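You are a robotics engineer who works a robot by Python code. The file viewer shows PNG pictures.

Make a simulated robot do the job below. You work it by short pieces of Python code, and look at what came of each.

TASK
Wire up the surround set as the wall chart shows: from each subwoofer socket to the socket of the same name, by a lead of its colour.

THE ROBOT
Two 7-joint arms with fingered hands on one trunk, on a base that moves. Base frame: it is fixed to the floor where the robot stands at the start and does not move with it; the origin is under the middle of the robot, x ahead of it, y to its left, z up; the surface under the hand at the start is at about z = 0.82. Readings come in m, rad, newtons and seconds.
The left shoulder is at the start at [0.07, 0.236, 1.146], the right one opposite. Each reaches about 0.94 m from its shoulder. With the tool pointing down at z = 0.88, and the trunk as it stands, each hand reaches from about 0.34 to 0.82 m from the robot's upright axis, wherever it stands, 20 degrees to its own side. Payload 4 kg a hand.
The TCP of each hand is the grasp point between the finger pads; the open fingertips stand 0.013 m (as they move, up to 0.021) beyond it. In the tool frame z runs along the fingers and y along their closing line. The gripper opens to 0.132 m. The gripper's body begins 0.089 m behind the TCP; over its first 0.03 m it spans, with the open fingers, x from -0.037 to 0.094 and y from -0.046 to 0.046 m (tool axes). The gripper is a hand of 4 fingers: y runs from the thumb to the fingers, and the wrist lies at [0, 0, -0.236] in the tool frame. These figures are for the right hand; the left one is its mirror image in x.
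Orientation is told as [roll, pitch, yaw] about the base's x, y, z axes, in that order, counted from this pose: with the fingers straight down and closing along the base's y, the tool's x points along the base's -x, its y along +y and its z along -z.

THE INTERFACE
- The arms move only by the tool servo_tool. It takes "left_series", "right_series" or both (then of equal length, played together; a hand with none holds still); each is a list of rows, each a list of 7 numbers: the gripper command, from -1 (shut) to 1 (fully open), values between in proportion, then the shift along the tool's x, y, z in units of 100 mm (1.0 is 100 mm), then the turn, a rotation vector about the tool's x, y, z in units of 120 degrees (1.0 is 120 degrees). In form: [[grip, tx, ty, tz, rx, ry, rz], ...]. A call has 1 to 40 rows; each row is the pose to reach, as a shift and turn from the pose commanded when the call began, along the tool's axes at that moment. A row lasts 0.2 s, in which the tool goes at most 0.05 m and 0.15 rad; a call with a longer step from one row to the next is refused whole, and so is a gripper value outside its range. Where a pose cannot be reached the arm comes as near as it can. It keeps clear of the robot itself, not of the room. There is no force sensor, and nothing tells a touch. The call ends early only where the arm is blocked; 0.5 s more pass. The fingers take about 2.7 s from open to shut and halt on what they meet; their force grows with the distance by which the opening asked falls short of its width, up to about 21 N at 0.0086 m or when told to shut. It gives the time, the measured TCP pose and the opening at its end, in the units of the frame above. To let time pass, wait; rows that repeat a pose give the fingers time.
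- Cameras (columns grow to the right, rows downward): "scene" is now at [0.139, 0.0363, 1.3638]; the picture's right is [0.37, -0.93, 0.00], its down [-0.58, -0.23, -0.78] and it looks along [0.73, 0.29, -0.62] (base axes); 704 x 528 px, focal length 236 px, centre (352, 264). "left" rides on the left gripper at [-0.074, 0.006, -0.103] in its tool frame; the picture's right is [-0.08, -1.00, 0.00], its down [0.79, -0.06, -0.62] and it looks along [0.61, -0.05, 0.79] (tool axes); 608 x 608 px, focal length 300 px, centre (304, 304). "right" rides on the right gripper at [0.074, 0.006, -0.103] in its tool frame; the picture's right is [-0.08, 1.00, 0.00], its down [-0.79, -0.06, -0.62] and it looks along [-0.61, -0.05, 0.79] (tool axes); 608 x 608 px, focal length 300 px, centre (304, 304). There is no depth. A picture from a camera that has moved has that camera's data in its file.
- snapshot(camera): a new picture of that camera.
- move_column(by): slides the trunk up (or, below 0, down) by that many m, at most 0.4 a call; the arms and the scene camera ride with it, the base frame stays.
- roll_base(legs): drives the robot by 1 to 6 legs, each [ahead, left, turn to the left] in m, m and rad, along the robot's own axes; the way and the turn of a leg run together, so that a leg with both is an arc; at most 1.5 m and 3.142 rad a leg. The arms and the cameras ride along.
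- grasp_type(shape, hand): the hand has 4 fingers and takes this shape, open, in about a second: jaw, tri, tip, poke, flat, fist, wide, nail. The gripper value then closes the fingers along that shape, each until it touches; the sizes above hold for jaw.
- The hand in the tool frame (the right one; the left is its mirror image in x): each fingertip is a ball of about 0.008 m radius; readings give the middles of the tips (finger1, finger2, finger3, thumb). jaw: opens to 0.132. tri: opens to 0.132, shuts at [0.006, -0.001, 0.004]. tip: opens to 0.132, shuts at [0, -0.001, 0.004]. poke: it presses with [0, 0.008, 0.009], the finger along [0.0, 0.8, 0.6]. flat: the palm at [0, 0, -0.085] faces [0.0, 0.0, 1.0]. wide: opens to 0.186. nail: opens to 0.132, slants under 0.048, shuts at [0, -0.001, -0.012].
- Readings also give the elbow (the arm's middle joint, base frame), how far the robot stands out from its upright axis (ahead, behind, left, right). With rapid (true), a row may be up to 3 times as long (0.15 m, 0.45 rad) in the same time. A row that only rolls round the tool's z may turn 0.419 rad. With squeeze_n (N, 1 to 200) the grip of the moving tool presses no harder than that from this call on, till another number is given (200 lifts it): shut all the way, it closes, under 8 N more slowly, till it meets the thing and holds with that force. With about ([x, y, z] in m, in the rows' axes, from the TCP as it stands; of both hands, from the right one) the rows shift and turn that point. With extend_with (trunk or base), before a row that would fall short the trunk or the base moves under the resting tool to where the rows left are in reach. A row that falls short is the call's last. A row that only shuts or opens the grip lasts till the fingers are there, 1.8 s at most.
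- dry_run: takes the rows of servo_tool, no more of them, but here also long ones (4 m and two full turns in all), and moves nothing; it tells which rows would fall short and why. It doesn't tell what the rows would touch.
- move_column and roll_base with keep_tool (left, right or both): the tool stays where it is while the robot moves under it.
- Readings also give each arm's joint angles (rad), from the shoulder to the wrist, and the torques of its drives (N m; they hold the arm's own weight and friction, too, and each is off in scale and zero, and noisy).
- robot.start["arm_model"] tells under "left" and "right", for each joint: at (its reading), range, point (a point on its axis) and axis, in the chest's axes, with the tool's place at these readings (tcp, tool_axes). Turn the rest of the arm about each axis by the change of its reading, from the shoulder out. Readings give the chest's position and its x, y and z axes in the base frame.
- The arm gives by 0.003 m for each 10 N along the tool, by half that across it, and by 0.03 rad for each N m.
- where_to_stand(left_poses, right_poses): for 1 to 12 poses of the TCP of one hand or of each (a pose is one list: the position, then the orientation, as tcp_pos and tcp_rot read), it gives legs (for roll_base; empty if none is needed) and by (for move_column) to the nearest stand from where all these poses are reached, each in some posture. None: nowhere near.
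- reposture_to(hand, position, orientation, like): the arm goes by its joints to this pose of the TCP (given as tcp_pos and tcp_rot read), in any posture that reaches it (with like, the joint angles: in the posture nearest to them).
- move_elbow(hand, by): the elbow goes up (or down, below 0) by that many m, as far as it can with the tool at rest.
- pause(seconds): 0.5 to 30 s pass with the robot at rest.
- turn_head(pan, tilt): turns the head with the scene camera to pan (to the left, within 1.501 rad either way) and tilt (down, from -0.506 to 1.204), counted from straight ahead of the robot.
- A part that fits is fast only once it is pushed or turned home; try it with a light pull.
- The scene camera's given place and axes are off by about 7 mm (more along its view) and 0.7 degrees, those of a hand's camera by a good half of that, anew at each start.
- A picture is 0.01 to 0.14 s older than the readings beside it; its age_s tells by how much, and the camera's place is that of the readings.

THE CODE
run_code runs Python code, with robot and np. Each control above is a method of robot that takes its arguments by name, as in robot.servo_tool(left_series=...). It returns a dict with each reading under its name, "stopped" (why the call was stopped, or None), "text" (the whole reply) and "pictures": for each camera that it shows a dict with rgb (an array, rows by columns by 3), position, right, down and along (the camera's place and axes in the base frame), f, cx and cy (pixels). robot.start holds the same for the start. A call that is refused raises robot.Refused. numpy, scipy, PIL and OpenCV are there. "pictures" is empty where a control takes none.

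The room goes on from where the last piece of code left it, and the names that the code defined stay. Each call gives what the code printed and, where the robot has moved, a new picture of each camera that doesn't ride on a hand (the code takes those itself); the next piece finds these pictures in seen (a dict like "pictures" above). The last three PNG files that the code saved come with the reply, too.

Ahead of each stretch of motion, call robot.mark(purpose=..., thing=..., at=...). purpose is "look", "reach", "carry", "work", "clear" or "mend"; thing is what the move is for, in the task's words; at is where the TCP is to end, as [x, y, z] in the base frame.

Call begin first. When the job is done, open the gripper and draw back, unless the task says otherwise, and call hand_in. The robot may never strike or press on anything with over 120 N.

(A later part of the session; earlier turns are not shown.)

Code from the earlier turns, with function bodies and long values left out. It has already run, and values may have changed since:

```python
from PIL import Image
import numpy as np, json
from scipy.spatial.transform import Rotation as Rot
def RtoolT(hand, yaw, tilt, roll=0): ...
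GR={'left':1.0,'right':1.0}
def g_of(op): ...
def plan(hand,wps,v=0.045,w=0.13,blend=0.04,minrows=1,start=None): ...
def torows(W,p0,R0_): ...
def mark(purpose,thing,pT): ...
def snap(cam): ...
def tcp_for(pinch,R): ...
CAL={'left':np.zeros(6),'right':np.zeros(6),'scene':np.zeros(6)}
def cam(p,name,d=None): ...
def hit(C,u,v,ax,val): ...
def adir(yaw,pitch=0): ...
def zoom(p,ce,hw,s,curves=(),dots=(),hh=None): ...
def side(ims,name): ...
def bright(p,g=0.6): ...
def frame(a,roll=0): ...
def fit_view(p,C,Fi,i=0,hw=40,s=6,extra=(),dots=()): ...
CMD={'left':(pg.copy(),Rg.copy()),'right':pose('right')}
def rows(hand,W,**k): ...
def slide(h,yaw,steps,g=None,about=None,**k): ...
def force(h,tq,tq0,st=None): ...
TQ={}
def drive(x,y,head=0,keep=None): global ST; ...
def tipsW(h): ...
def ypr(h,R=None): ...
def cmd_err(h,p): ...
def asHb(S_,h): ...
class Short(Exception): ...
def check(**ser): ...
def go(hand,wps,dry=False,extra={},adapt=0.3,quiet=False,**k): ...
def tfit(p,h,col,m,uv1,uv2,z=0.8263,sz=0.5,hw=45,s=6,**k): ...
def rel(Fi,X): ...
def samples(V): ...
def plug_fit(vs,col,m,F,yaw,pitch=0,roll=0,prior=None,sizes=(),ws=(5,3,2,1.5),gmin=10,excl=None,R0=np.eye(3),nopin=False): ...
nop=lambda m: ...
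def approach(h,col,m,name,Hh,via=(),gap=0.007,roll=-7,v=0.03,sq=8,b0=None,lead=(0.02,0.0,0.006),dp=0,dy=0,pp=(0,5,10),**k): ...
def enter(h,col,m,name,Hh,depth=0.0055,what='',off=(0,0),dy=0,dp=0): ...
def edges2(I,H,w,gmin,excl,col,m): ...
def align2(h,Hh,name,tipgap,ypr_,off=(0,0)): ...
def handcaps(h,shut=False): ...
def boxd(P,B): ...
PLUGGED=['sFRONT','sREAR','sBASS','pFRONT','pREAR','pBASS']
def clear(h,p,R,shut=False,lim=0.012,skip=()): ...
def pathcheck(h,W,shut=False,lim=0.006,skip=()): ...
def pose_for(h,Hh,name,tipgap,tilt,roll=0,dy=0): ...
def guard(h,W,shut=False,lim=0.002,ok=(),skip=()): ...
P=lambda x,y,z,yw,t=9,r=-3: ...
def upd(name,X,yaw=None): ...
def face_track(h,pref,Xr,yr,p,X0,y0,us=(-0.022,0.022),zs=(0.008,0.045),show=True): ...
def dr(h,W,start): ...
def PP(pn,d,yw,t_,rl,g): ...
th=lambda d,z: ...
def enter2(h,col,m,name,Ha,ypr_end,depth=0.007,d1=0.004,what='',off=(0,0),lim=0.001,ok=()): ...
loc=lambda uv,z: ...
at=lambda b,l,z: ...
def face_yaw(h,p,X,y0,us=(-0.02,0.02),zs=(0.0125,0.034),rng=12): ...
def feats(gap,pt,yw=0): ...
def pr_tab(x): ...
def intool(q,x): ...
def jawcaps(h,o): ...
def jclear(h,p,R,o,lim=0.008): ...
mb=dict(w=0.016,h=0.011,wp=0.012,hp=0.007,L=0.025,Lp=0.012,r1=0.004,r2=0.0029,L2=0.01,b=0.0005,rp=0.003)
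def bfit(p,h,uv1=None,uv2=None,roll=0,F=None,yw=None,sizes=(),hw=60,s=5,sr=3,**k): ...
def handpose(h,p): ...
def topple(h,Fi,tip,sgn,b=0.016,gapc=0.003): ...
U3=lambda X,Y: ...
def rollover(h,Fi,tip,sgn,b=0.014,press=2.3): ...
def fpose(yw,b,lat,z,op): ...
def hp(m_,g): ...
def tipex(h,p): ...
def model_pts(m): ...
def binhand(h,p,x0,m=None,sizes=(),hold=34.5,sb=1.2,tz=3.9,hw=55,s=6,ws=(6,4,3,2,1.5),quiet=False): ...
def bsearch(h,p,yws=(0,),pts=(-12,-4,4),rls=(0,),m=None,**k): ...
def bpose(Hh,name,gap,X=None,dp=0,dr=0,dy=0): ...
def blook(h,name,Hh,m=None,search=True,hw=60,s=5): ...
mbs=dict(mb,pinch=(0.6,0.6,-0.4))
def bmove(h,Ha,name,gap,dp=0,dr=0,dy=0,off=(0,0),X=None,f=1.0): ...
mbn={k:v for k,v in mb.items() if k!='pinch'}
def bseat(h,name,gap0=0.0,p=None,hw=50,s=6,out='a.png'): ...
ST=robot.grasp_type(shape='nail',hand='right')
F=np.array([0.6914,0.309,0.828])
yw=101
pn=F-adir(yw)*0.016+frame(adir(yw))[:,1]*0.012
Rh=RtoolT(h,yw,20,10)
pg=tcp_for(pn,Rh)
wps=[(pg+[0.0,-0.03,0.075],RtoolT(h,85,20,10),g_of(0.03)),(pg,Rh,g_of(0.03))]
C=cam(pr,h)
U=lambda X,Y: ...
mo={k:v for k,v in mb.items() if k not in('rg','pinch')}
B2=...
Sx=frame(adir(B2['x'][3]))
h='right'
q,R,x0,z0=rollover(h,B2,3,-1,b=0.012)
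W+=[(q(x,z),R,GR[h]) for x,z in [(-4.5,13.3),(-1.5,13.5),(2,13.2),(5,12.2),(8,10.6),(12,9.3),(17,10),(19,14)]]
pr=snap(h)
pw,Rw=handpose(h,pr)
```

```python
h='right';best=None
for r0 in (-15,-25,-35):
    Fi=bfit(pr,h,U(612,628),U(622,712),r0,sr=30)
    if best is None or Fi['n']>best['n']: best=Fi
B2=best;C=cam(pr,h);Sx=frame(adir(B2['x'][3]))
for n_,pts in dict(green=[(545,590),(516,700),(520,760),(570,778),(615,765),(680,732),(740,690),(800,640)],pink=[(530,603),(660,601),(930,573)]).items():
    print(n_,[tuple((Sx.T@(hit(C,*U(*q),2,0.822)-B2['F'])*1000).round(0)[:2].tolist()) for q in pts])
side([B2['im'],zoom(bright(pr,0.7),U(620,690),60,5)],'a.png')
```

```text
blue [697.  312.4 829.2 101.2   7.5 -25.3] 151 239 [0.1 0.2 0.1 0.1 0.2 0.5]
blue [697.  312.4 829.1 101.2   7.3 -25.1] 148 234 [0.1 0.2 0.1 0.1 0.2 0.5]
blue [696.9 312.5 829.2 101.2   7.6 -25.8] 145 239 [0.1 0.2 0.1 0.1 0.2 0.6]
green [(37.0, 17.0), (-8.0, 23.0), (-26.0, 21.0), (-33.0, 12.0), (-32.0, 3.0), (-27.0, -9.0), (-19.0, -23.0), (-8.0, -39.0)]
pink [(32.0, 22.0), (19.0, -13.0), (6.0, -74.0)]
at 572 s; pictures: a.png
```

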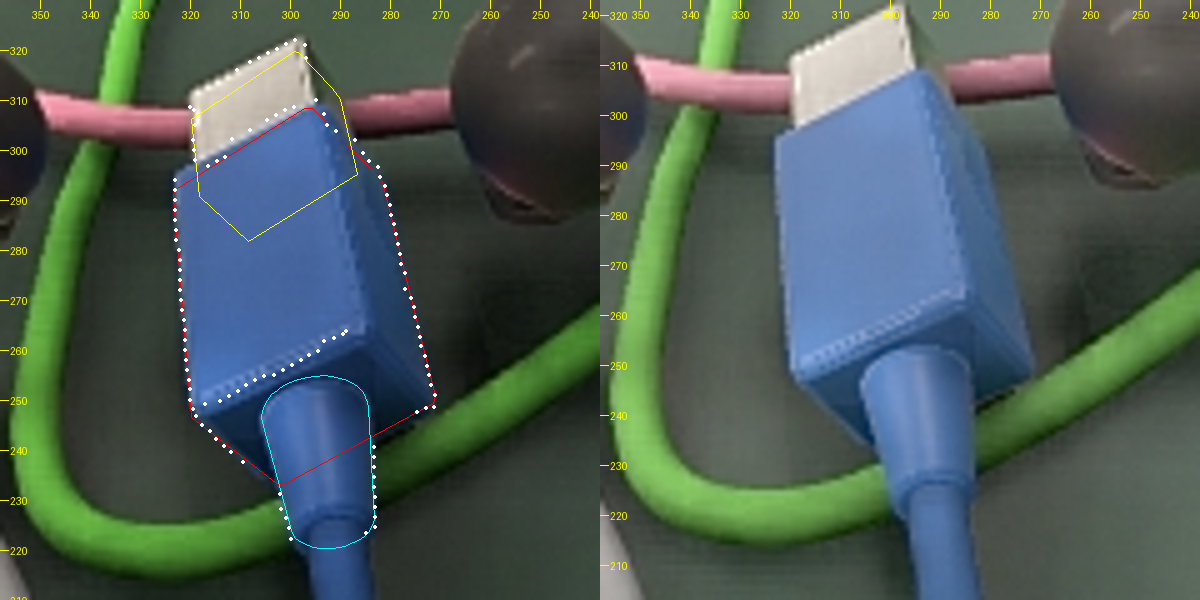

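```python
h='right'
for m_ in (dict(mo,L=0.0262),mb):
    Fi=plug_fit([(pr,C)],'blue',m_,B2['F'],101,pitch=0,roll=-25,prior=lambda x:[x[4]/3],ws=(6,4,3,3,2,2,1.5));print(Fi['x'].round(1),Fi['n'],Fi['N'],Fi['sd'].round(1),'tail',Fi['F']-Fi['R'][:,0]*0.0345)
    globals()['imA' if m_ is mb else 'imB']=fit_view(pr,C,Fi,0,60,5)
side([imB,imA],'a.png');print(CAL)
```

```text
[697.8 310.  831.3 100.9   5.5 -16.3] 146 189 [0.1 0.2 0.2 0.1 0.5 0.5] tail [0.7044 0.2763 0.8279]
[697.9 309.9 832.3 100.7   9.6 -16.7] 218 272 [0.1 0.2 0.1 0.1 0.2 0.4] tail [0.7042 0.2765 0.8265]
{'left': array([-0.0035,  0.0018,  0.0011,  0.0019,  0.0044, -0.0035]), 'right': array([-0.0023,  0.0008,  0.0028,  0.0027, -0.0003, -0.0013]), 'scene': array([ 0.0038, -0.0016,  0.0027, -0.0041,  0.0055,  0.0047])}
at 572 s; pictures: a.png
```

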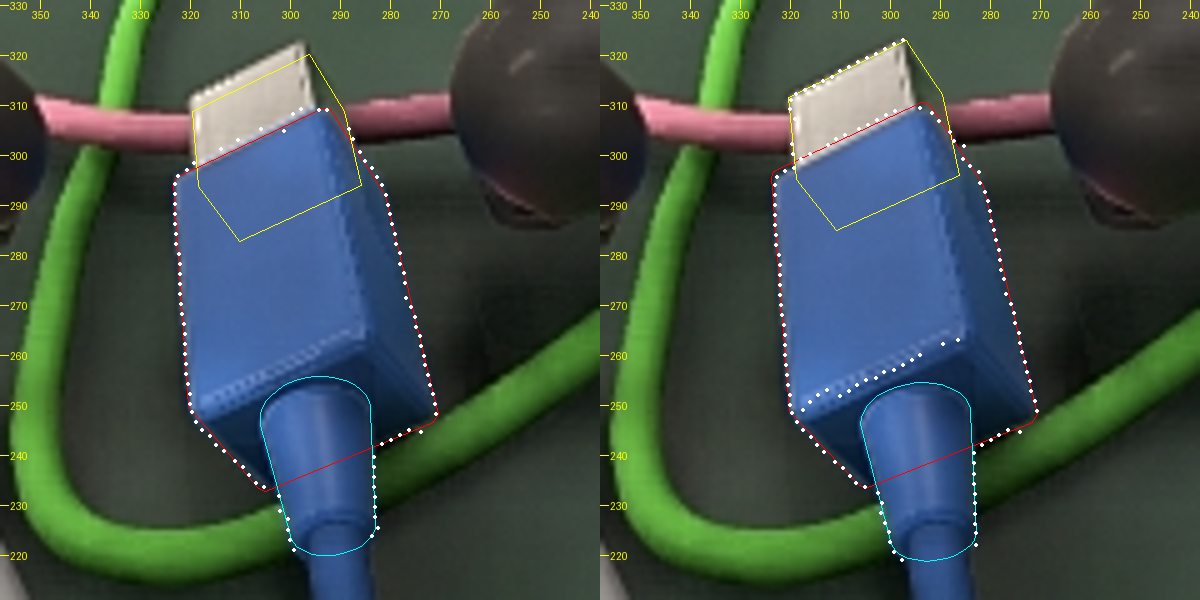

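```python
h='right'
for pt_ in (-3,0,4):
    Fi=plug_fit([(pr,C)],'blue',mb,np.array([0.697,0.3115,0.829]),101,pitch=pt_,roll=-18,prior=lambda x:[(x[4]-pt_)/0.05],sizes=('L','Lp','h','L2','r1','r2'),ws=(6,4,3,3,2,2,1.5));print(Fi['x'].round(1),Fi['n'],Fi['N'],'tail',Fi['F']-Fi['R'][:,0]*0.0345)
    if pt_==0: imA=fit_view(pr,C,Fi,0,60,5)
side([imA],'a.png')
```

```text
[698.4 307.3 832.9 101.7  -3.  -12.1  29.2  12.2   9.7  10.9   3.9   2.6] 142 224 tail [0.7054 0.2735 0.8348]
[697.4 311.2 831.5 101.6   0.  -18.4  30.7  11.4  10.2  10.7   4.    2.7] 180 237 tail [0.7044 0.2774 0.8315]
[697.6 311.  831.8 101.2   4.  -17.5  28.7  13.   10.8  10.7   4.    2.7] 228 275 tail [0.7043 0.2773 0.8294]
at 572 s; pictures: a.png
```

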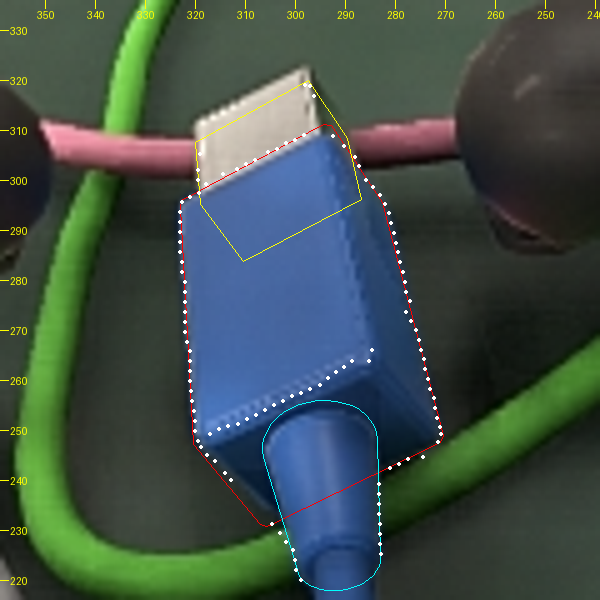

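```python
h='right';pw,Rw=handpose(h,pr);p,R=CMD[h];e=p-pw;e[2]*=0.5
tail=np.array([0.7043,0.2757,0.8311]);Rn=RtoolT(h,100.8,20,7.5);tm=np.array([0,-0.0012,-0.0117]);pg=tail-Rn@tm+e
wps=[(pg+[0,0,0.016],Rn,g_of(0.013)),(pg,Rn,g_of(0.013))]
W=[(p+[0,0,0.004],R,GR[h])];W+=plan(h,wps,start=W[-1][:2],v=0.009,blend=0.004);guard(h,W);check(right_series=torows(W,*CMD[h]));print(len(W))
mark('reach','blue lead, other plug',pg);rows(h,W)
pr=snap(h);tips,ex_=tipex(h,pr);C=cam(pr,h);print(tips)
Fi=plug_fit([(pr,C)],'blue',mb,np.array([0.6979,0.3099,0.8323]),101,pitch=8,roll=-17,excl=ex_,ws=(6,4,3,3,2,2,1.5));print(Fi['x'].round(1),Fi['n'],Fi['N'],(frame(Fi['R'][:,0]).T@(tips-Fi['F']).T).T*1000)
side([fit_view(pr,C,Fi,0,60,5),zoom(bright(pr,0.7),(295,300),100,3)],'a.png');B2=Fi
```

```text
8
t 574.3 err [ 0.2  1.1 -0.9] [-0.26 -0.16 -0.28] open 0.0117 [ 0.0001  0.0146 -0.0099  0.0009 -0.0151 -0.0129] tq [22.83  2.2   4.73 -5.46 -0.07  0.01  0.09]
[[0.6889 0.2738 0.8312]
 [0.7185 0.2775 0.8299]]
[697.4 310.9 832.4 101.   11.3 -20.3] 140 183 [[-34.4388  15.412    5.6672]
 [-36.6758 -14.3516   4.744 ]]
at 574 s; pictures: scene, a.png
```

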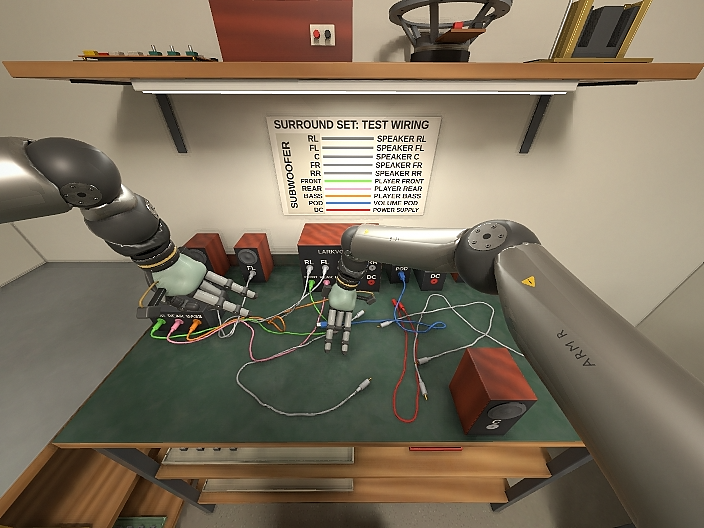

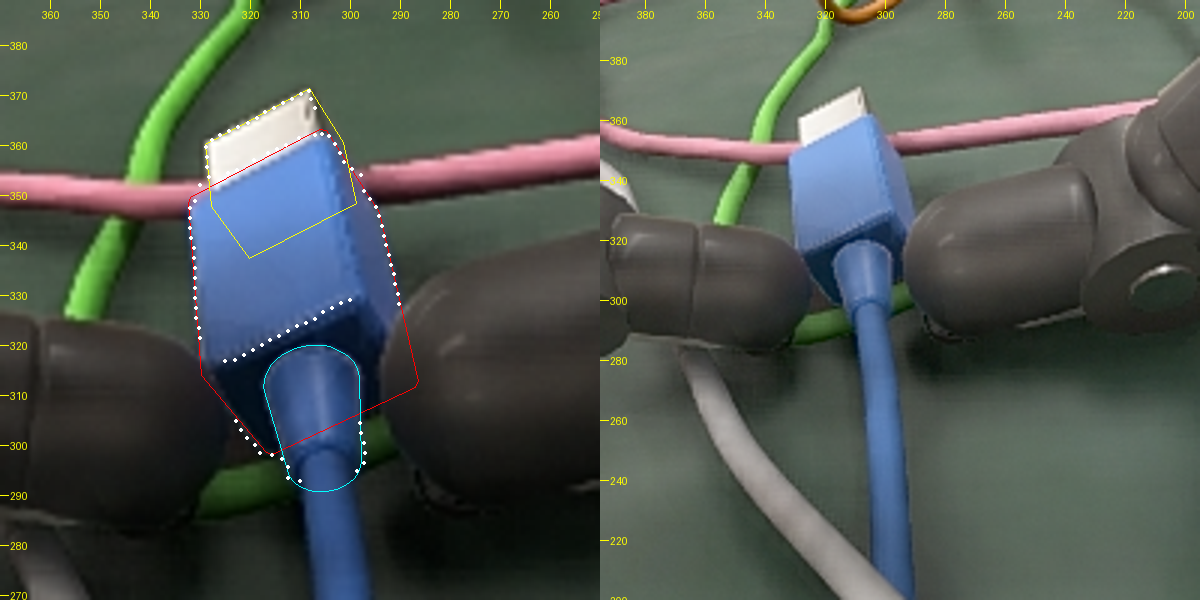

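```python
h='right';p,R=CMD[h];q=p+adir(101)*0.0006
rows(h,[(q,R,-1),(q,R,-1)],squeeze_n=7)
pr=snap(h);tips,ex_=tipex(h,pr);print(tips)
Hb=bsearch(h,pr,yws=(-3,3),pts=(-14,-8,-2),rls=(-28,-18,-8));Rw=handpose(h,pr)[1];print('world',(Rot.from_matrix(Rw@Hb['Rt']).as_euler('ZYX',degrees=True)*[1,-1,1]).round(1))
side([Hb['im'],zoom(bright(pr,0.6),(295,300),82,4)],'a.png')
```

```text
t 575.8 err [ 0.1  0.3 -1. ] [-0.28 -0.05 -0.3 ] open 0.0009 [ 0.0002  0.0083 -0.0099  0.0005 -0.0096 -0.013 ] tq [22.67  2.53  4.92 -5.73  0.12 -0.17  0.07]
[[0.6949 0.2746 0.8304]
 [0.7129 0.2766 0.8308]]
inhand [ 33.3  -0.2   2.    0.7  -9.  -24.1] tips rel [-34.7  -0.    4. ] 104 125 sd [0.2 0.  0.2 0.3 0.2 0.5]
world [ 99.8  10.8 -16.6]
at 576 s; pictures: scene, a.png
```

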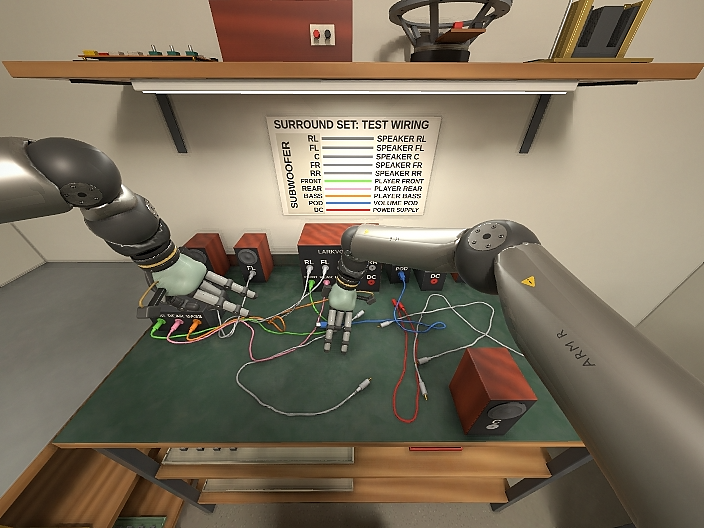

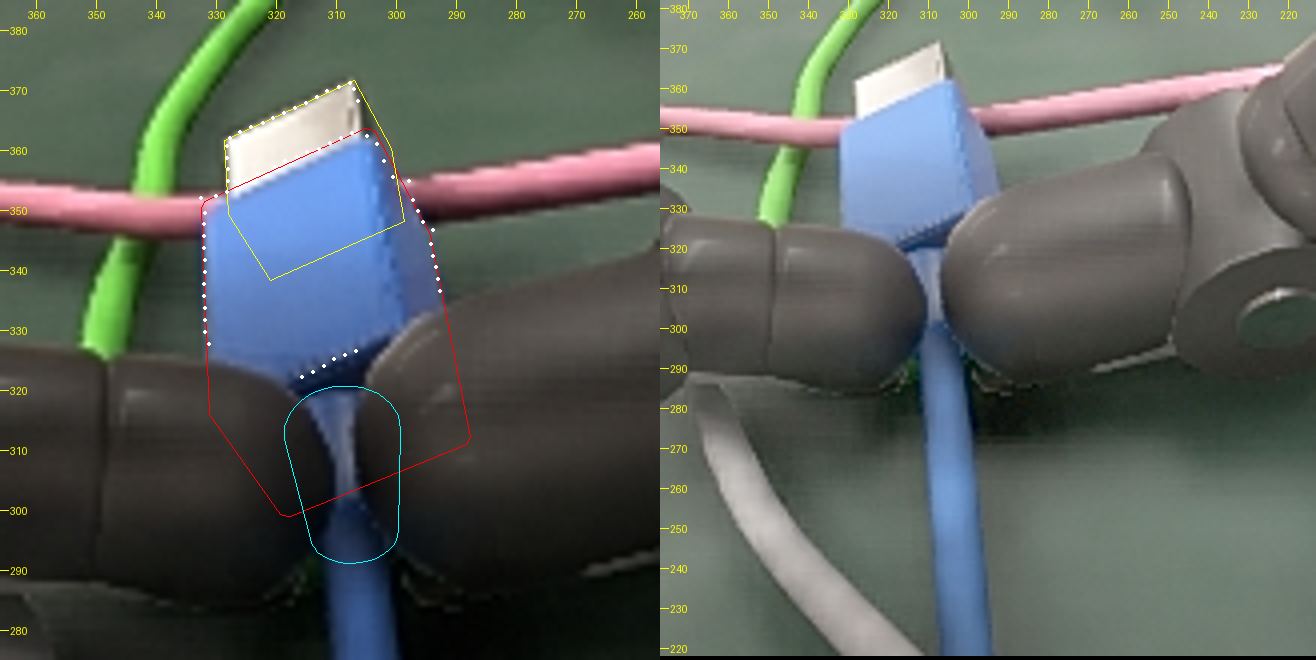

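```python
h='right';p,R=CMD[h];p1,R1=bpose(Hb,'sPOD',0.012);print(p1,ypr(h,R1),clear(h,bpose(Hb,'sPOD',-0.012)[0],R1,True,0.012),clear(h,bpose(Hb,'sPOD',-0.012)[0],R1,False,0.012))
mark('carry','blue lead to the subwoofer POD socket',p1)
rows(h,[(p+[0,0,0.004],R,-1),(p+[0,-0.001,0.012],R,-1),(p+[0,-0.004,0.026],R,-1)],squeeze_n=200)
pr=snap(h);Hb=bsearch(h,pr,yws=(0,),pts=(-14,-8,-2),rls=(-28,-20,-12));Hb['im'].save('b.png')
Image.fromarray(bright(pr,0.7)['rgb']).rotate(180).resize((912,912),Image.BICUBIC).save('a.png')
```

```text
[0.7948 0.2064 0.8585] [-0.8  8.7 24.2] ['front-sub -0', 'palm0-sub 11', 'palm1-sub 11'] ['front-sub 2', 'front-sFL -0', 'rear-sFL 9', 'palm0-sub 11', 'palm1-sub 11']
t 576.9 err [-1.3  2.  -2.9] [ 0.15  0.17 -0.18] open 0.0004 [ 0.0005  0.0083 -0.0104  0.0005 -0.0096 -0.013 ] tq [24.35  2.3   5.68 -5.79  0.14  0.31  0.04]
inhand [ 32.8  -0.2   4.2   0.9  -5.3 -20.8] tips rel [-33.8   0.1   4.4] 88 122 sd [0.2 0.  0.2 0.2 0.2 0.5]
at 577 s; pictures: scene, b.png, a.png
```

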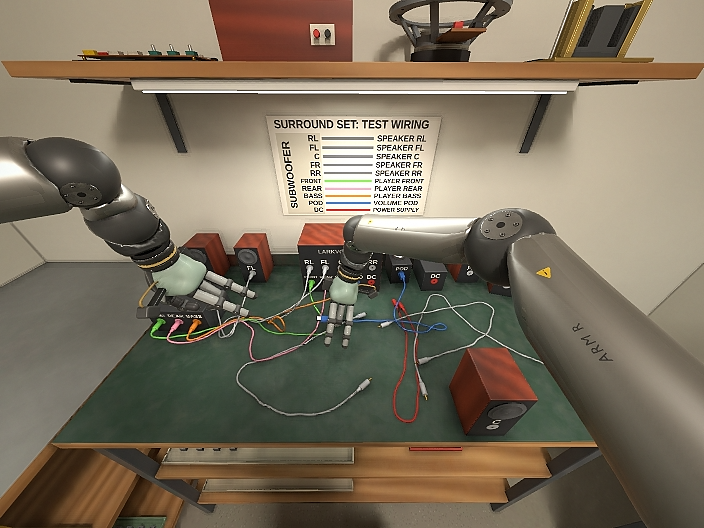

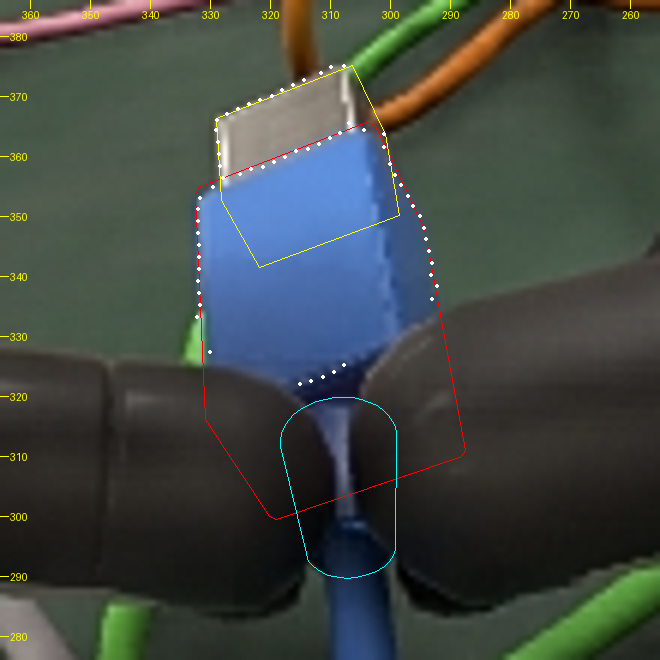

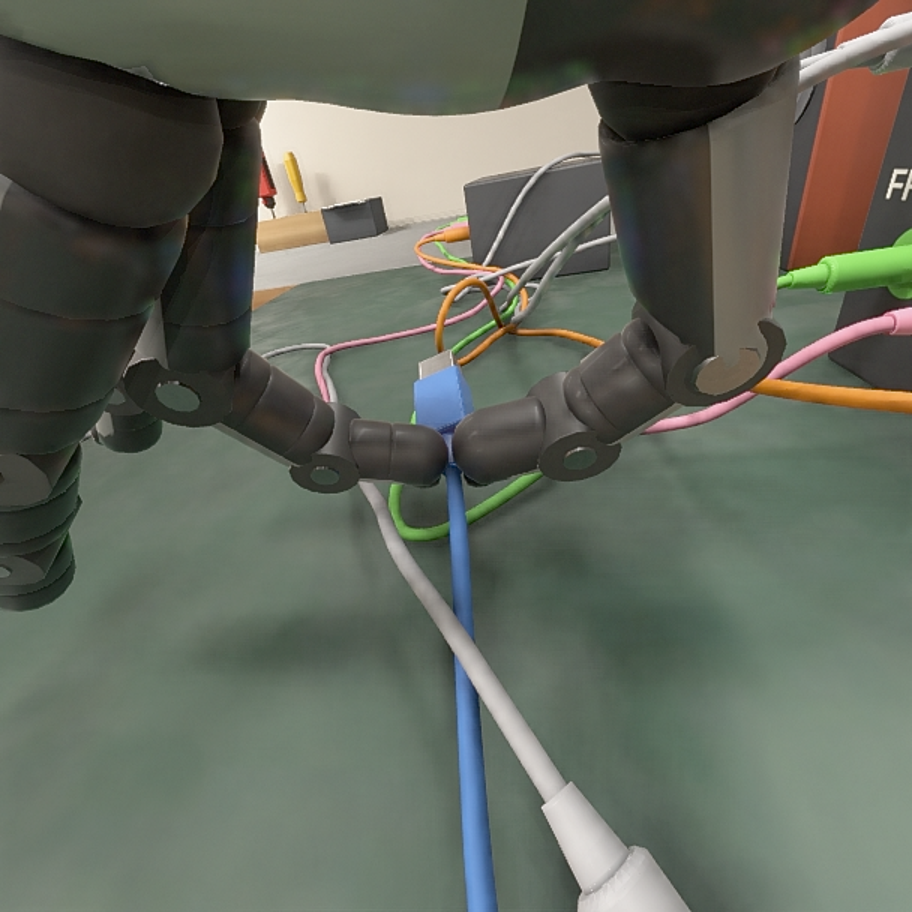

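```python
h='right';p,R=CMD[h];p1,R1=bpose(Hb,'sPOD',0.014,dp=-1);print(p1,ypr(h,R1))
wps=[(np.array([0.735,0.235,0.866]),RtoolT(h,60,14,14),-1),(p1+[-0.022,0.002,0.004],RtoolT(h,8,6,20),-1),(p1,R1,-1)]
W=plan(h,wps,start=CMD[h],v=0.03,blend=0.02);guard(h,W,True);check(right_series=torows(W,*CMD[h]));print(len(W))
rows(h,W,squeeze_n=200)
Ha=blook(h,'sPOD',Hb,m=mbs)
Image.fromarray(bright(Ha['pic'],0.7)['rgb']).rotate(180).resize((912,912),Image.BICUBIC).save('b.png')
```

```text
[0.793  0.2062 0.8591] [-1.3  3.9 20.9]
16
t 580.7 err [-0.7  1.5 -1.3] [ 0.08 -0.04 -0.03] open 0.0 [ 0.0003  0.0072 -0.0103  0.0005 -0.0096 -0.013 ] tq [24.89  1.93  7.07 -3.16  0.45  0.06  0.13]
inhand [ 32.9   0.6  10.9   3.    6.5 -23.4] tips rel [-33.1  -0.    4.5] 113 152 sd [0.2 0.  0.2 0.2 0.3 0.6]
ring [0.851  0.2023 0.8663] share 0.68 | tip->hole by size [15.7  0.3 -6.1] by plane [15.9  0.3 -6.2] plug y/p/r [-2.4 10.9 -2.3]
at 581 s; pictures: scene, a.png, b.png
```

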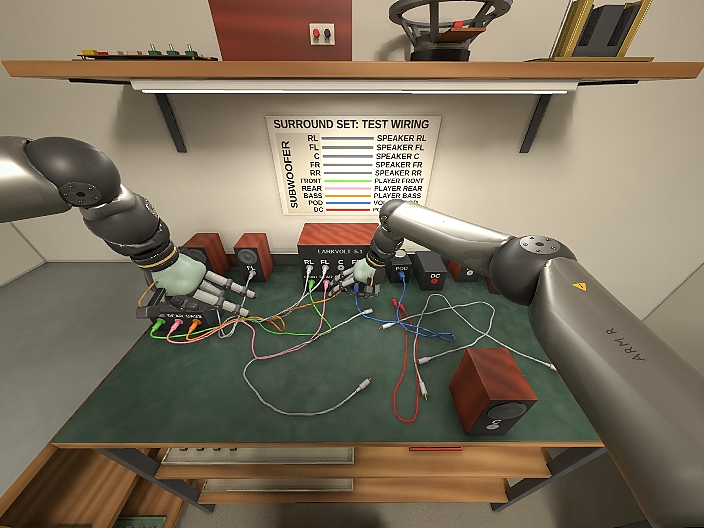

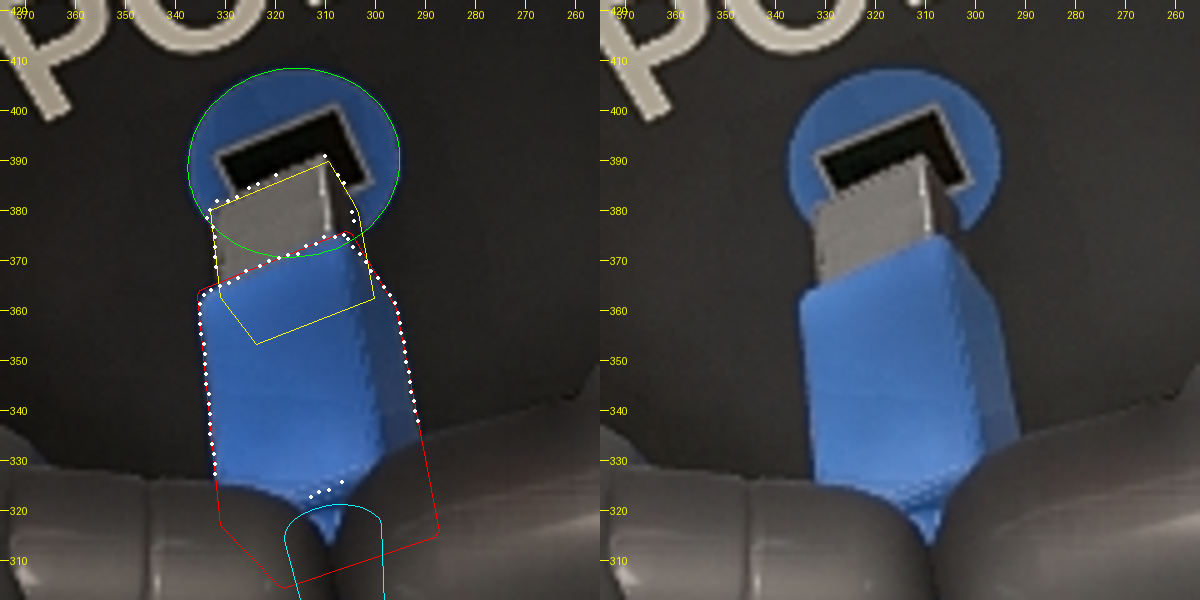

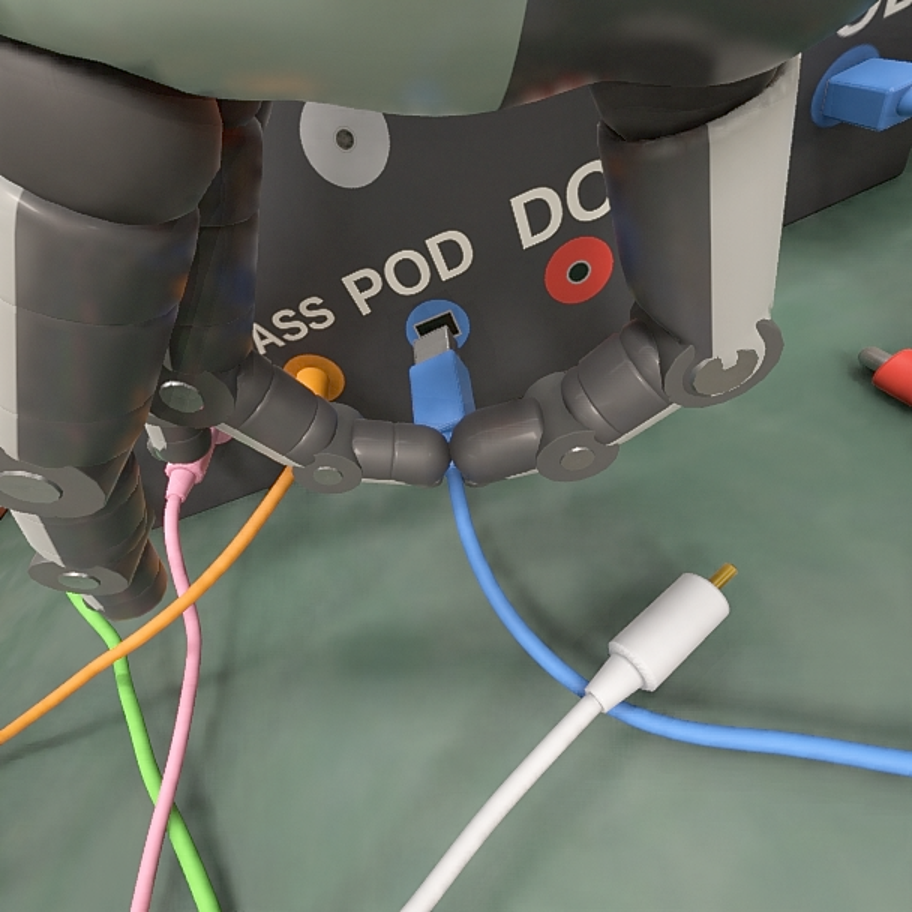

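```python
h='right';p1,R1=bmove(h,Ha,'sPOD',0.003,dp=7.5,off=(0,-0.4));print(ypr(h,R1),clear(h,p1+[0.007,0,0],R1,True,0.01))
W=plan(h,[(p1,R1,-1)],start=CMD[h],v=0.006,w=0.04);guard(h,W,True);check(right_series=torows(W,*CMD[h]))
rows(h,W);Ha=blook(h,'sPOD',Ha,m=mbs,hw=50,s=6)
```

```text
[ 0.   0.2 23.2] ['front-sub 4', 'palm0-sub 2', 'palm1-sub 2']
t 582.7 err [ 0.5 -0.2 -1.2] [-0.15  0.13 -0.02] open 0.0 [ 0.0003  0.0072 -0.0103  0.0005 -0.0096 -0.013 ] tq [26.15  1.75  4.22 -4.51  0.24  0.21  0.06]
inhand [ 32.3   0.4  11.7   2.6   8.3 -21.9] tips rel [-32.4  -0.1   4.6] 98 159 sd [0.3 0.  0.2 0.2 0.4 0.5]
ring [0.8504 0.2027 0.8664] share 0.72 | tip->hole by size [ 2.7  1.7 -0.4] by plane [ 3.4  1.9 -1. ] plug y/p/r [-1.1  8.7  1.4]
at 583 s; pictures: scene, a.png
```

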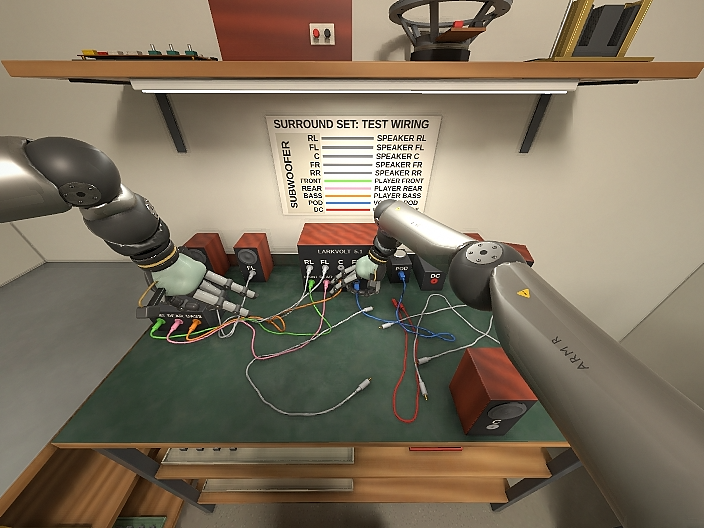

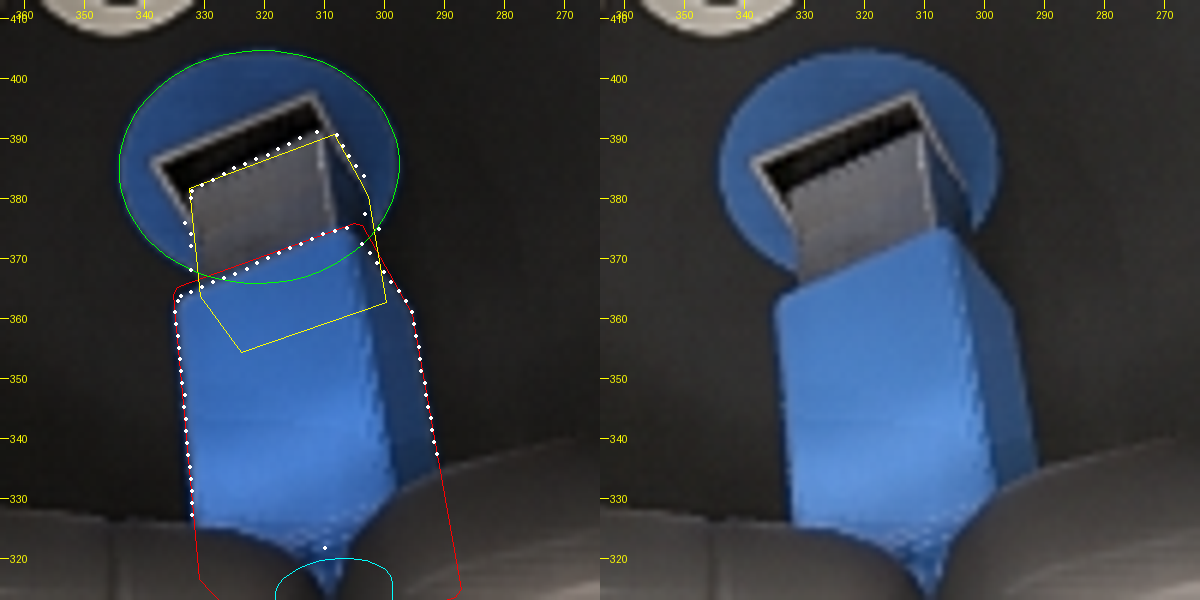

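```python
h='right';TQ[h]=np.array(ST[h+'_joint torques'])
mark('work','blue plug into the subwoofer POD socket',CMD[h][0]+[0.016,0,0])
slide(h,0,[(0.8,1.5,-0.7),(2.8,1.5,-0.8),(5,1.5,-0.6),(7.3,1.5,0.0)]);print(force(h,ST[h+'_joint torques'],TQ[h]))
Ha=blook(h,'sPOD',Ha,m=mbn,hw=50,s=6);print(cmd_err(h,Ha['pic'])*1000)
```

```text
t 584.2 err [-4.5  1.6 -2.7] [-0.09  0.47 -0.02] open 0.0 [ 0.0003  0.0072 -0.0103  0.0005 -0.0096 -0.013 ] tq [29.36  3.21  3.77 -8.79  2.22 -1.26 -0.01]
[10.6  0.1  1.7]
inhand [ 33.8  -0.4  10.4   1.1   4.8 -24.2] tips rel [-34.   -0.1   4.1] 102 114 sd [0.3 0.  0.3 0.2 0.7 0.5]
ring [0.8513 0.2027 0.8664] share 0.74 | tip->hole by size [-2.  -1.4  2.6] by plane [-2.1 -1.5  2.7] plug y/p/r [-1.1  4.6 -1. ]
[ 4.3621 -2.4646  1.8255]
at 584 s; pictures: scene, a.png
```

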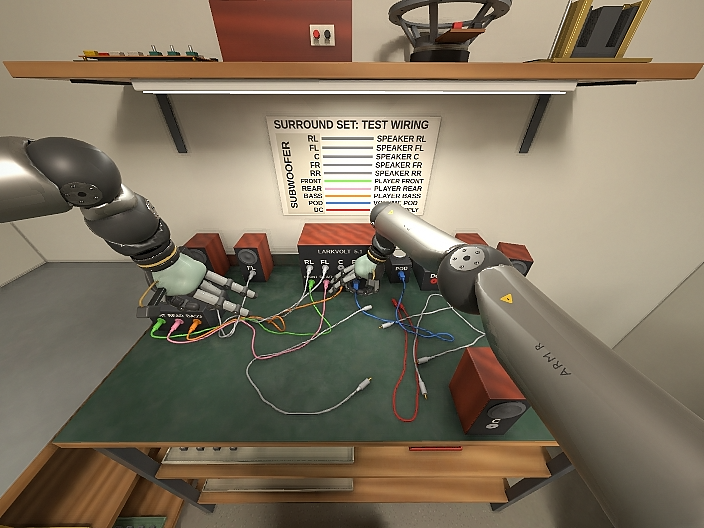

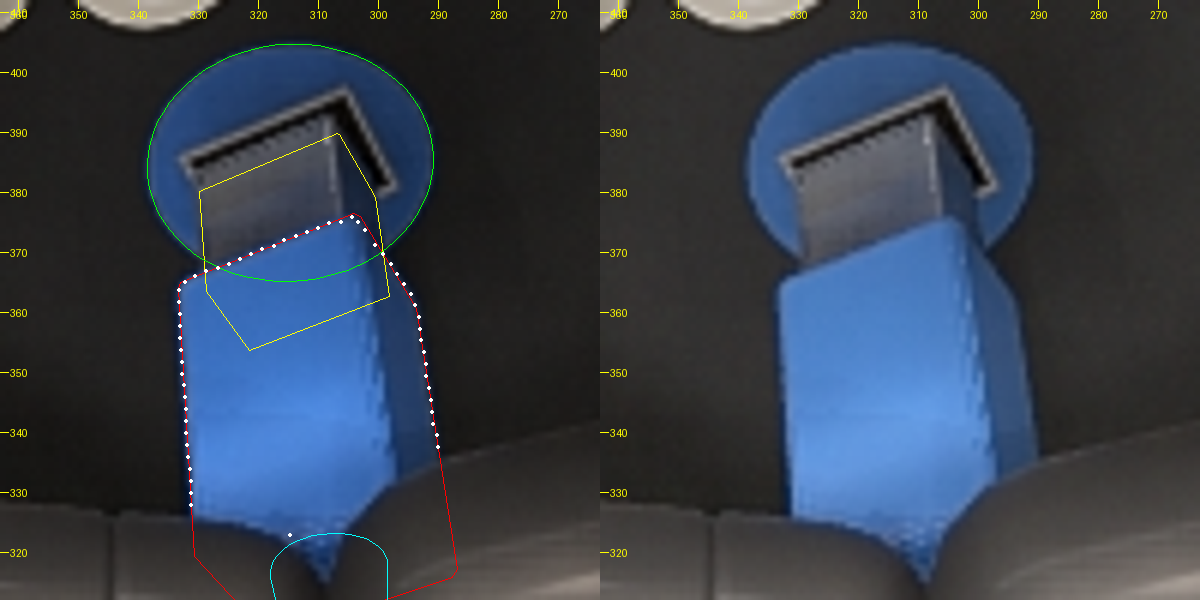

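```python
h='right';tips,_=tipex(h,Ha['pic']);mid=tips.mean(0);X=Ha['X'];print((mid-X)*1000)
p,R=CMD[h];pw,Rw=handpose(h,Ha['pic']);tm=Rw.T@(mid-pw)
Rn=RtoolT(h,0.8,7,23);tgt=X+np.array([-0.0445,-0.0016,0.0037]);e1=np.array([0.003,-0.0008,0.0012])
c0=p+R@tm;c1=tgt+e1;print((c1-c0)*1000)
rv=Rot.from_matrix(Rn@R.T).as_rotvec();W=[]
for t in (0.2,0.4,0.6,0.8,1.0):
    Rt_=Rot.from_rotvec(rv*t).as_matrix()@R;W.append((c0+(c1-c0)*t-Rt_@tm,Rt_,-1))
guard(h,W,True,lim=-0.001);check(right_series=torows(W,*CMD[h]));rows(h,W);print(force(h,ST[h+'_joint torques'],TQ[h]))
x=Ha['x'].copy();m_=x[:3]+frame(adir(x[3],x[4]))@[-34,0,4];x[4]=-6;Ha=blook(h,'sPOD',dict(x=x),m=mbn,hw=50,s=6);print(cmd_err(h,Ha['pic'])*1000,(tipex(h,Ha['pic'])[0].mean(0)-Ha['X'])*1000)
```

```text
[-44.0334   0.5549  -2.6043]
[-1.7676 -0.4788  5.6876]
t 585.7 err [-3.1  1.  -3.5] [0.06 0.42 0.04] open 0.0 [ 0.0008  0.0064 -0.0092 -0.0002 -0.0084 -0.0104] tq [28.77  2.21  8.05 -3.41  1.23 -0.15  0.08]
[2.7 0.9 3.5]
inhand [ 33.8  -1.5   4.4  -0.4  -1.9 -22.9] tips rel [-34.2   0.3   4.2] 88 100 sd [0.2 0.1 0.2 0.3 0.3 0.5]
ring [0.8503 0.2023 0.8656] share 0.67 | tip->hole by size [-2.8 -0.7  0.7] by plane [-1.9 -0.5  0.1] plug y/p/r [-1.5  4.1  0.4]
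[ 3.4285 -1.619   4.1121] [-43.5289   0.5002   0.0194]
at 586 s; pictures: scene, a.png
```

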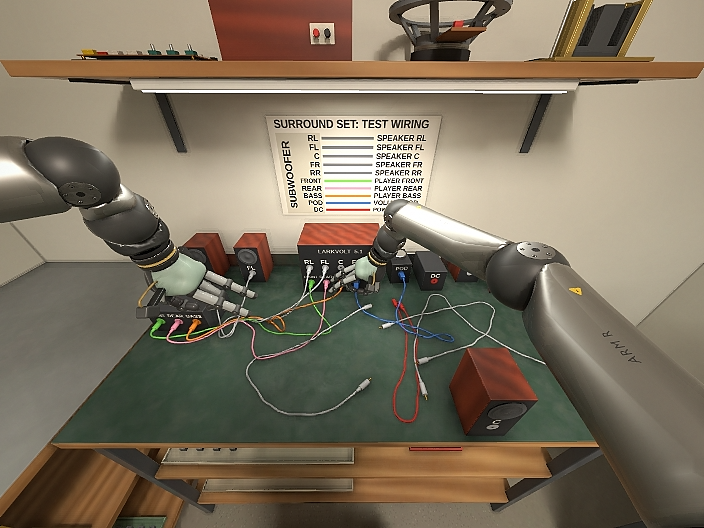

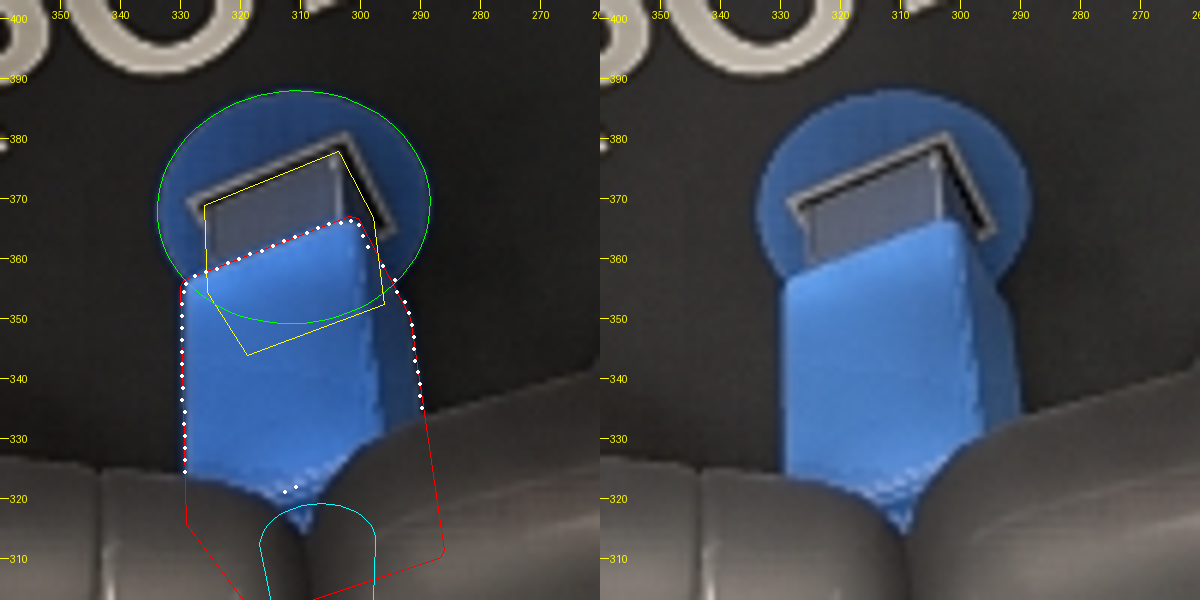

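```python
h='right';mid=tipex(h,Ha['pic'])[0].mean(0)
slide(h,0,[(0.5,-0.6,1.8,1),(1.5,-1.2,3.4,2),(4,-1.2,3.6,2)],about=mid);print(force(h,ST[h+'_joint torques'],TQ[h]))
x=Ha['x'].copy();x[4]=-6;Ha=blook(h,'sPOD',dict(x=x),m=mbn,hw=50,s=6);print(cmd_err(h,Ha['pic'])*1000,(tipex(h,Ha['pic'])[0].mean(0)-Ha['X'])*1000)
```

```text
t 586.7 err [-1.5  1.3 -1.9] [-0.06  0.2   0.04] open 0.0 [ 0.0008  0.0064 -0.0092 -0.0002 -0.0102 -0.0112] tq [29.24  3.35  7.04 -4.01  1.81 -0.56  0.07]
[5.6 1.2 2. ]
inhand [ 33.1  -3.7   1.4  -3.4  -7.9 -23.3] tips rel [-34.3  -0.2   4.1] 70 84 sd [0.3 0.1 0.2 0.3 0.4 0.6]
ring [0.8515 0.2039 0.8661] share 0.64 | tip->hole by size [-5.4 -0.5  0.2] by plane [-5.7 -0.6  0.4] plug y/p/r [ 0.1 -2.3  0.2]
[ 3.405  -3.4766  1.8547] [-40.6505  -1.3327   5.2966]
at 587 s; pictures: scene, a.png
```

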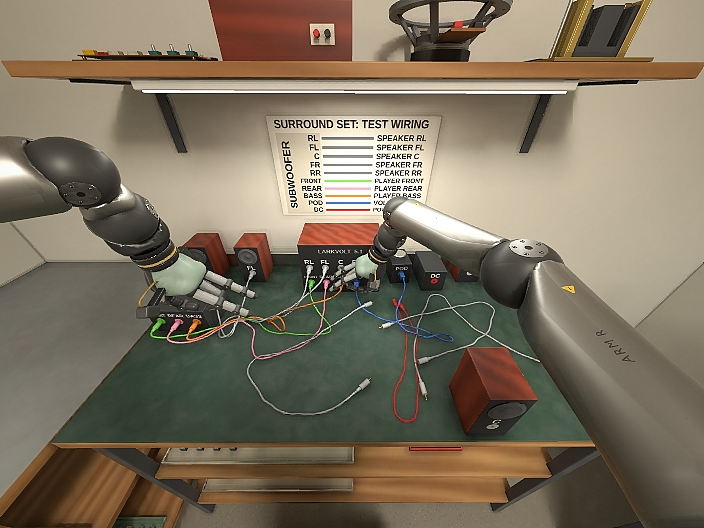

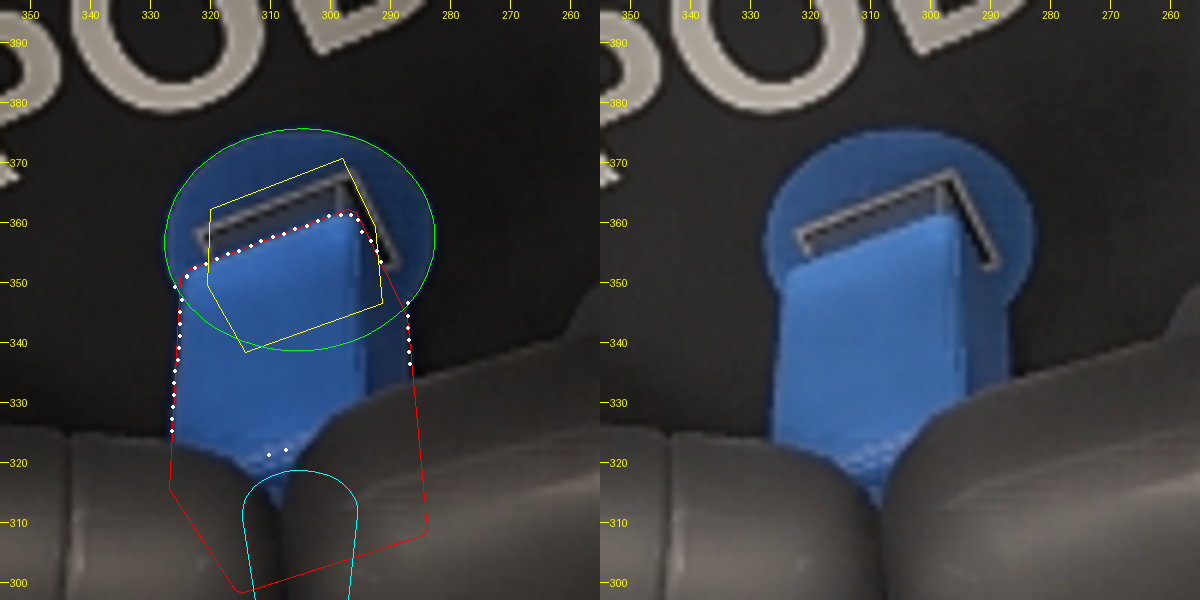

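```python
h='right';slide(h,0,[(11.8*(i+1)/5,0,-0.06*(i+1)) for i in range(5)],squeeze_n=200);print(force(h,ST[h+'_joint torques'],TQ[h]))
S_=bseat(h,'sPOD',0.001);print(cmd_err(h,S_['pic'])*1000,tipsW(h))
```

```text
t 588.0 err [-8.7  1.2 -3.3] [-0.01  0.6   0.16] open 0.0 [ 0.0008  0.0064 -0.0092 -0.0002 -0.0102 -0.0112] tq [34.    5.43  6.38 -9.35  5.15 -2.6  -0.01]
[20.7  1.3  2.6]
gap 0.3 mm y/p/r [-2.8 -0.6 -0.2] 64 74 ring moved [-0.9 -1.2  0.7] share 0.54 tips [-34.8  -1.4   5.4]
[ 9.6492 -1.4843  2.7228] [[0.7936 0.2797 0.8853]
 [0.8166 0.2084 0.872 ]
 [0.8389 0.2786 0.8904]
 [0.8182 0.1923 0.8675]]
at 588 s; pictures: scene, a.png
```

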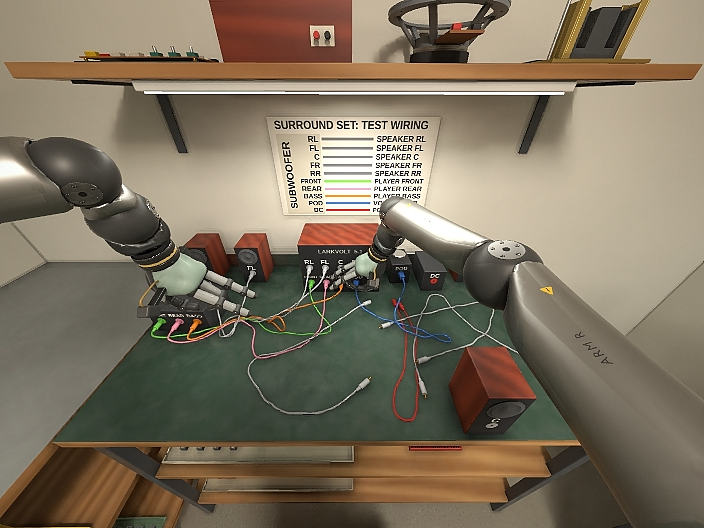

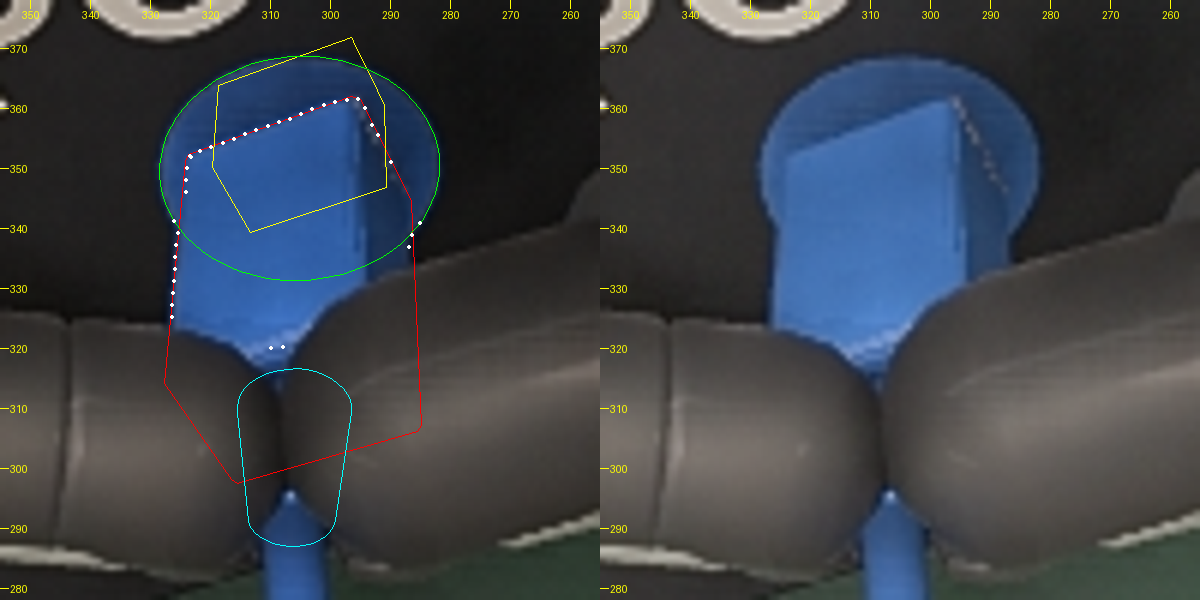

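```python
h='right';p,R=CMD[h];q=p+[-0.0108,0.0008,-0.0025]
mark('work','light pull on the plug in the subwoofer POD socket',q)
rows(h,[(p+[-0.005,0.0004,-0.001],R,-1),(q,R,-1)]);print('pull',force(h,ST[h+'_joint torques'],TQ[h]))
ax=np.array([0,0.2022,0.8665]);PLUGGED.append('sPOD')
def rolled(p,R,deg,d=(0,0,0)):
    Q=Rot.from_euler('x',deg,degrees=True).as_matrix();c=np.r_[p[0],ax[1:]];return c+Q@(p-c)+np.array(d)/1000,Q@R
W=[(*rolled(q,R,-3,(0.7,0,0)),g_of(0.008)),(*rolled(q,R,-8,(0,0,0)),g_of(0.014)),(*rolled(q,R,-13,(-4,0,1)),g_of(0.014)),(*rolled(q,R,-14,(-14,0,4)),g_of(0.014))]
for w in W: print(clear(h,w[0],w[1],False,0.008,skip=('sPOD',)))
mark('clear','plug in the subwoofer POD socket',W[-1][0]);rows(h,W)
S_=bseat(h,'sPOD',0.0,out='a.png')
Image.fromarray(bright(S_['pic'],0.7)['rgb']).rotate(180).resize((912,912),Image.BICUBIC).save('b.png')
```

```text
t 589.0 err [ 1.2  1.7 -1.9] [ 0.16 -0.09 -0.11] open 0.0 [ 0.0008  0.0064 -0.0092 -0.0002 -0.0102 -0.0112] tq [25.51  0.13  5.83 -2.19 -0.18  0.83  0.05]
pull [-3.   1.8 -0. ]
['front-sFL 1', 'palm0-sub 8', 'palm1-sub 6']
['front-sFL 5', 'palm1-sub 6']
['front-sFL 7']
['front-sFL 8']
t 590.4 err [-1.9  1.3 -3.3] [ 0.04  0.16 -0.14] open 0.0142 [ 0.0001  0.0149 -0.0108  0.0003 -0.0166 -0.0122] tq [25.03  1.78  4.34 -4.59  0.05  0.06  0.01]
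gap 1.0 mm y/p/r [-1.3  1.   0.2] 141 174 ring moved [-0.5  0.5  0.8] share 0.64 tips [-51.4   0.3   8. ]
at 590 s; pictures: scene, a.png, b.png
```

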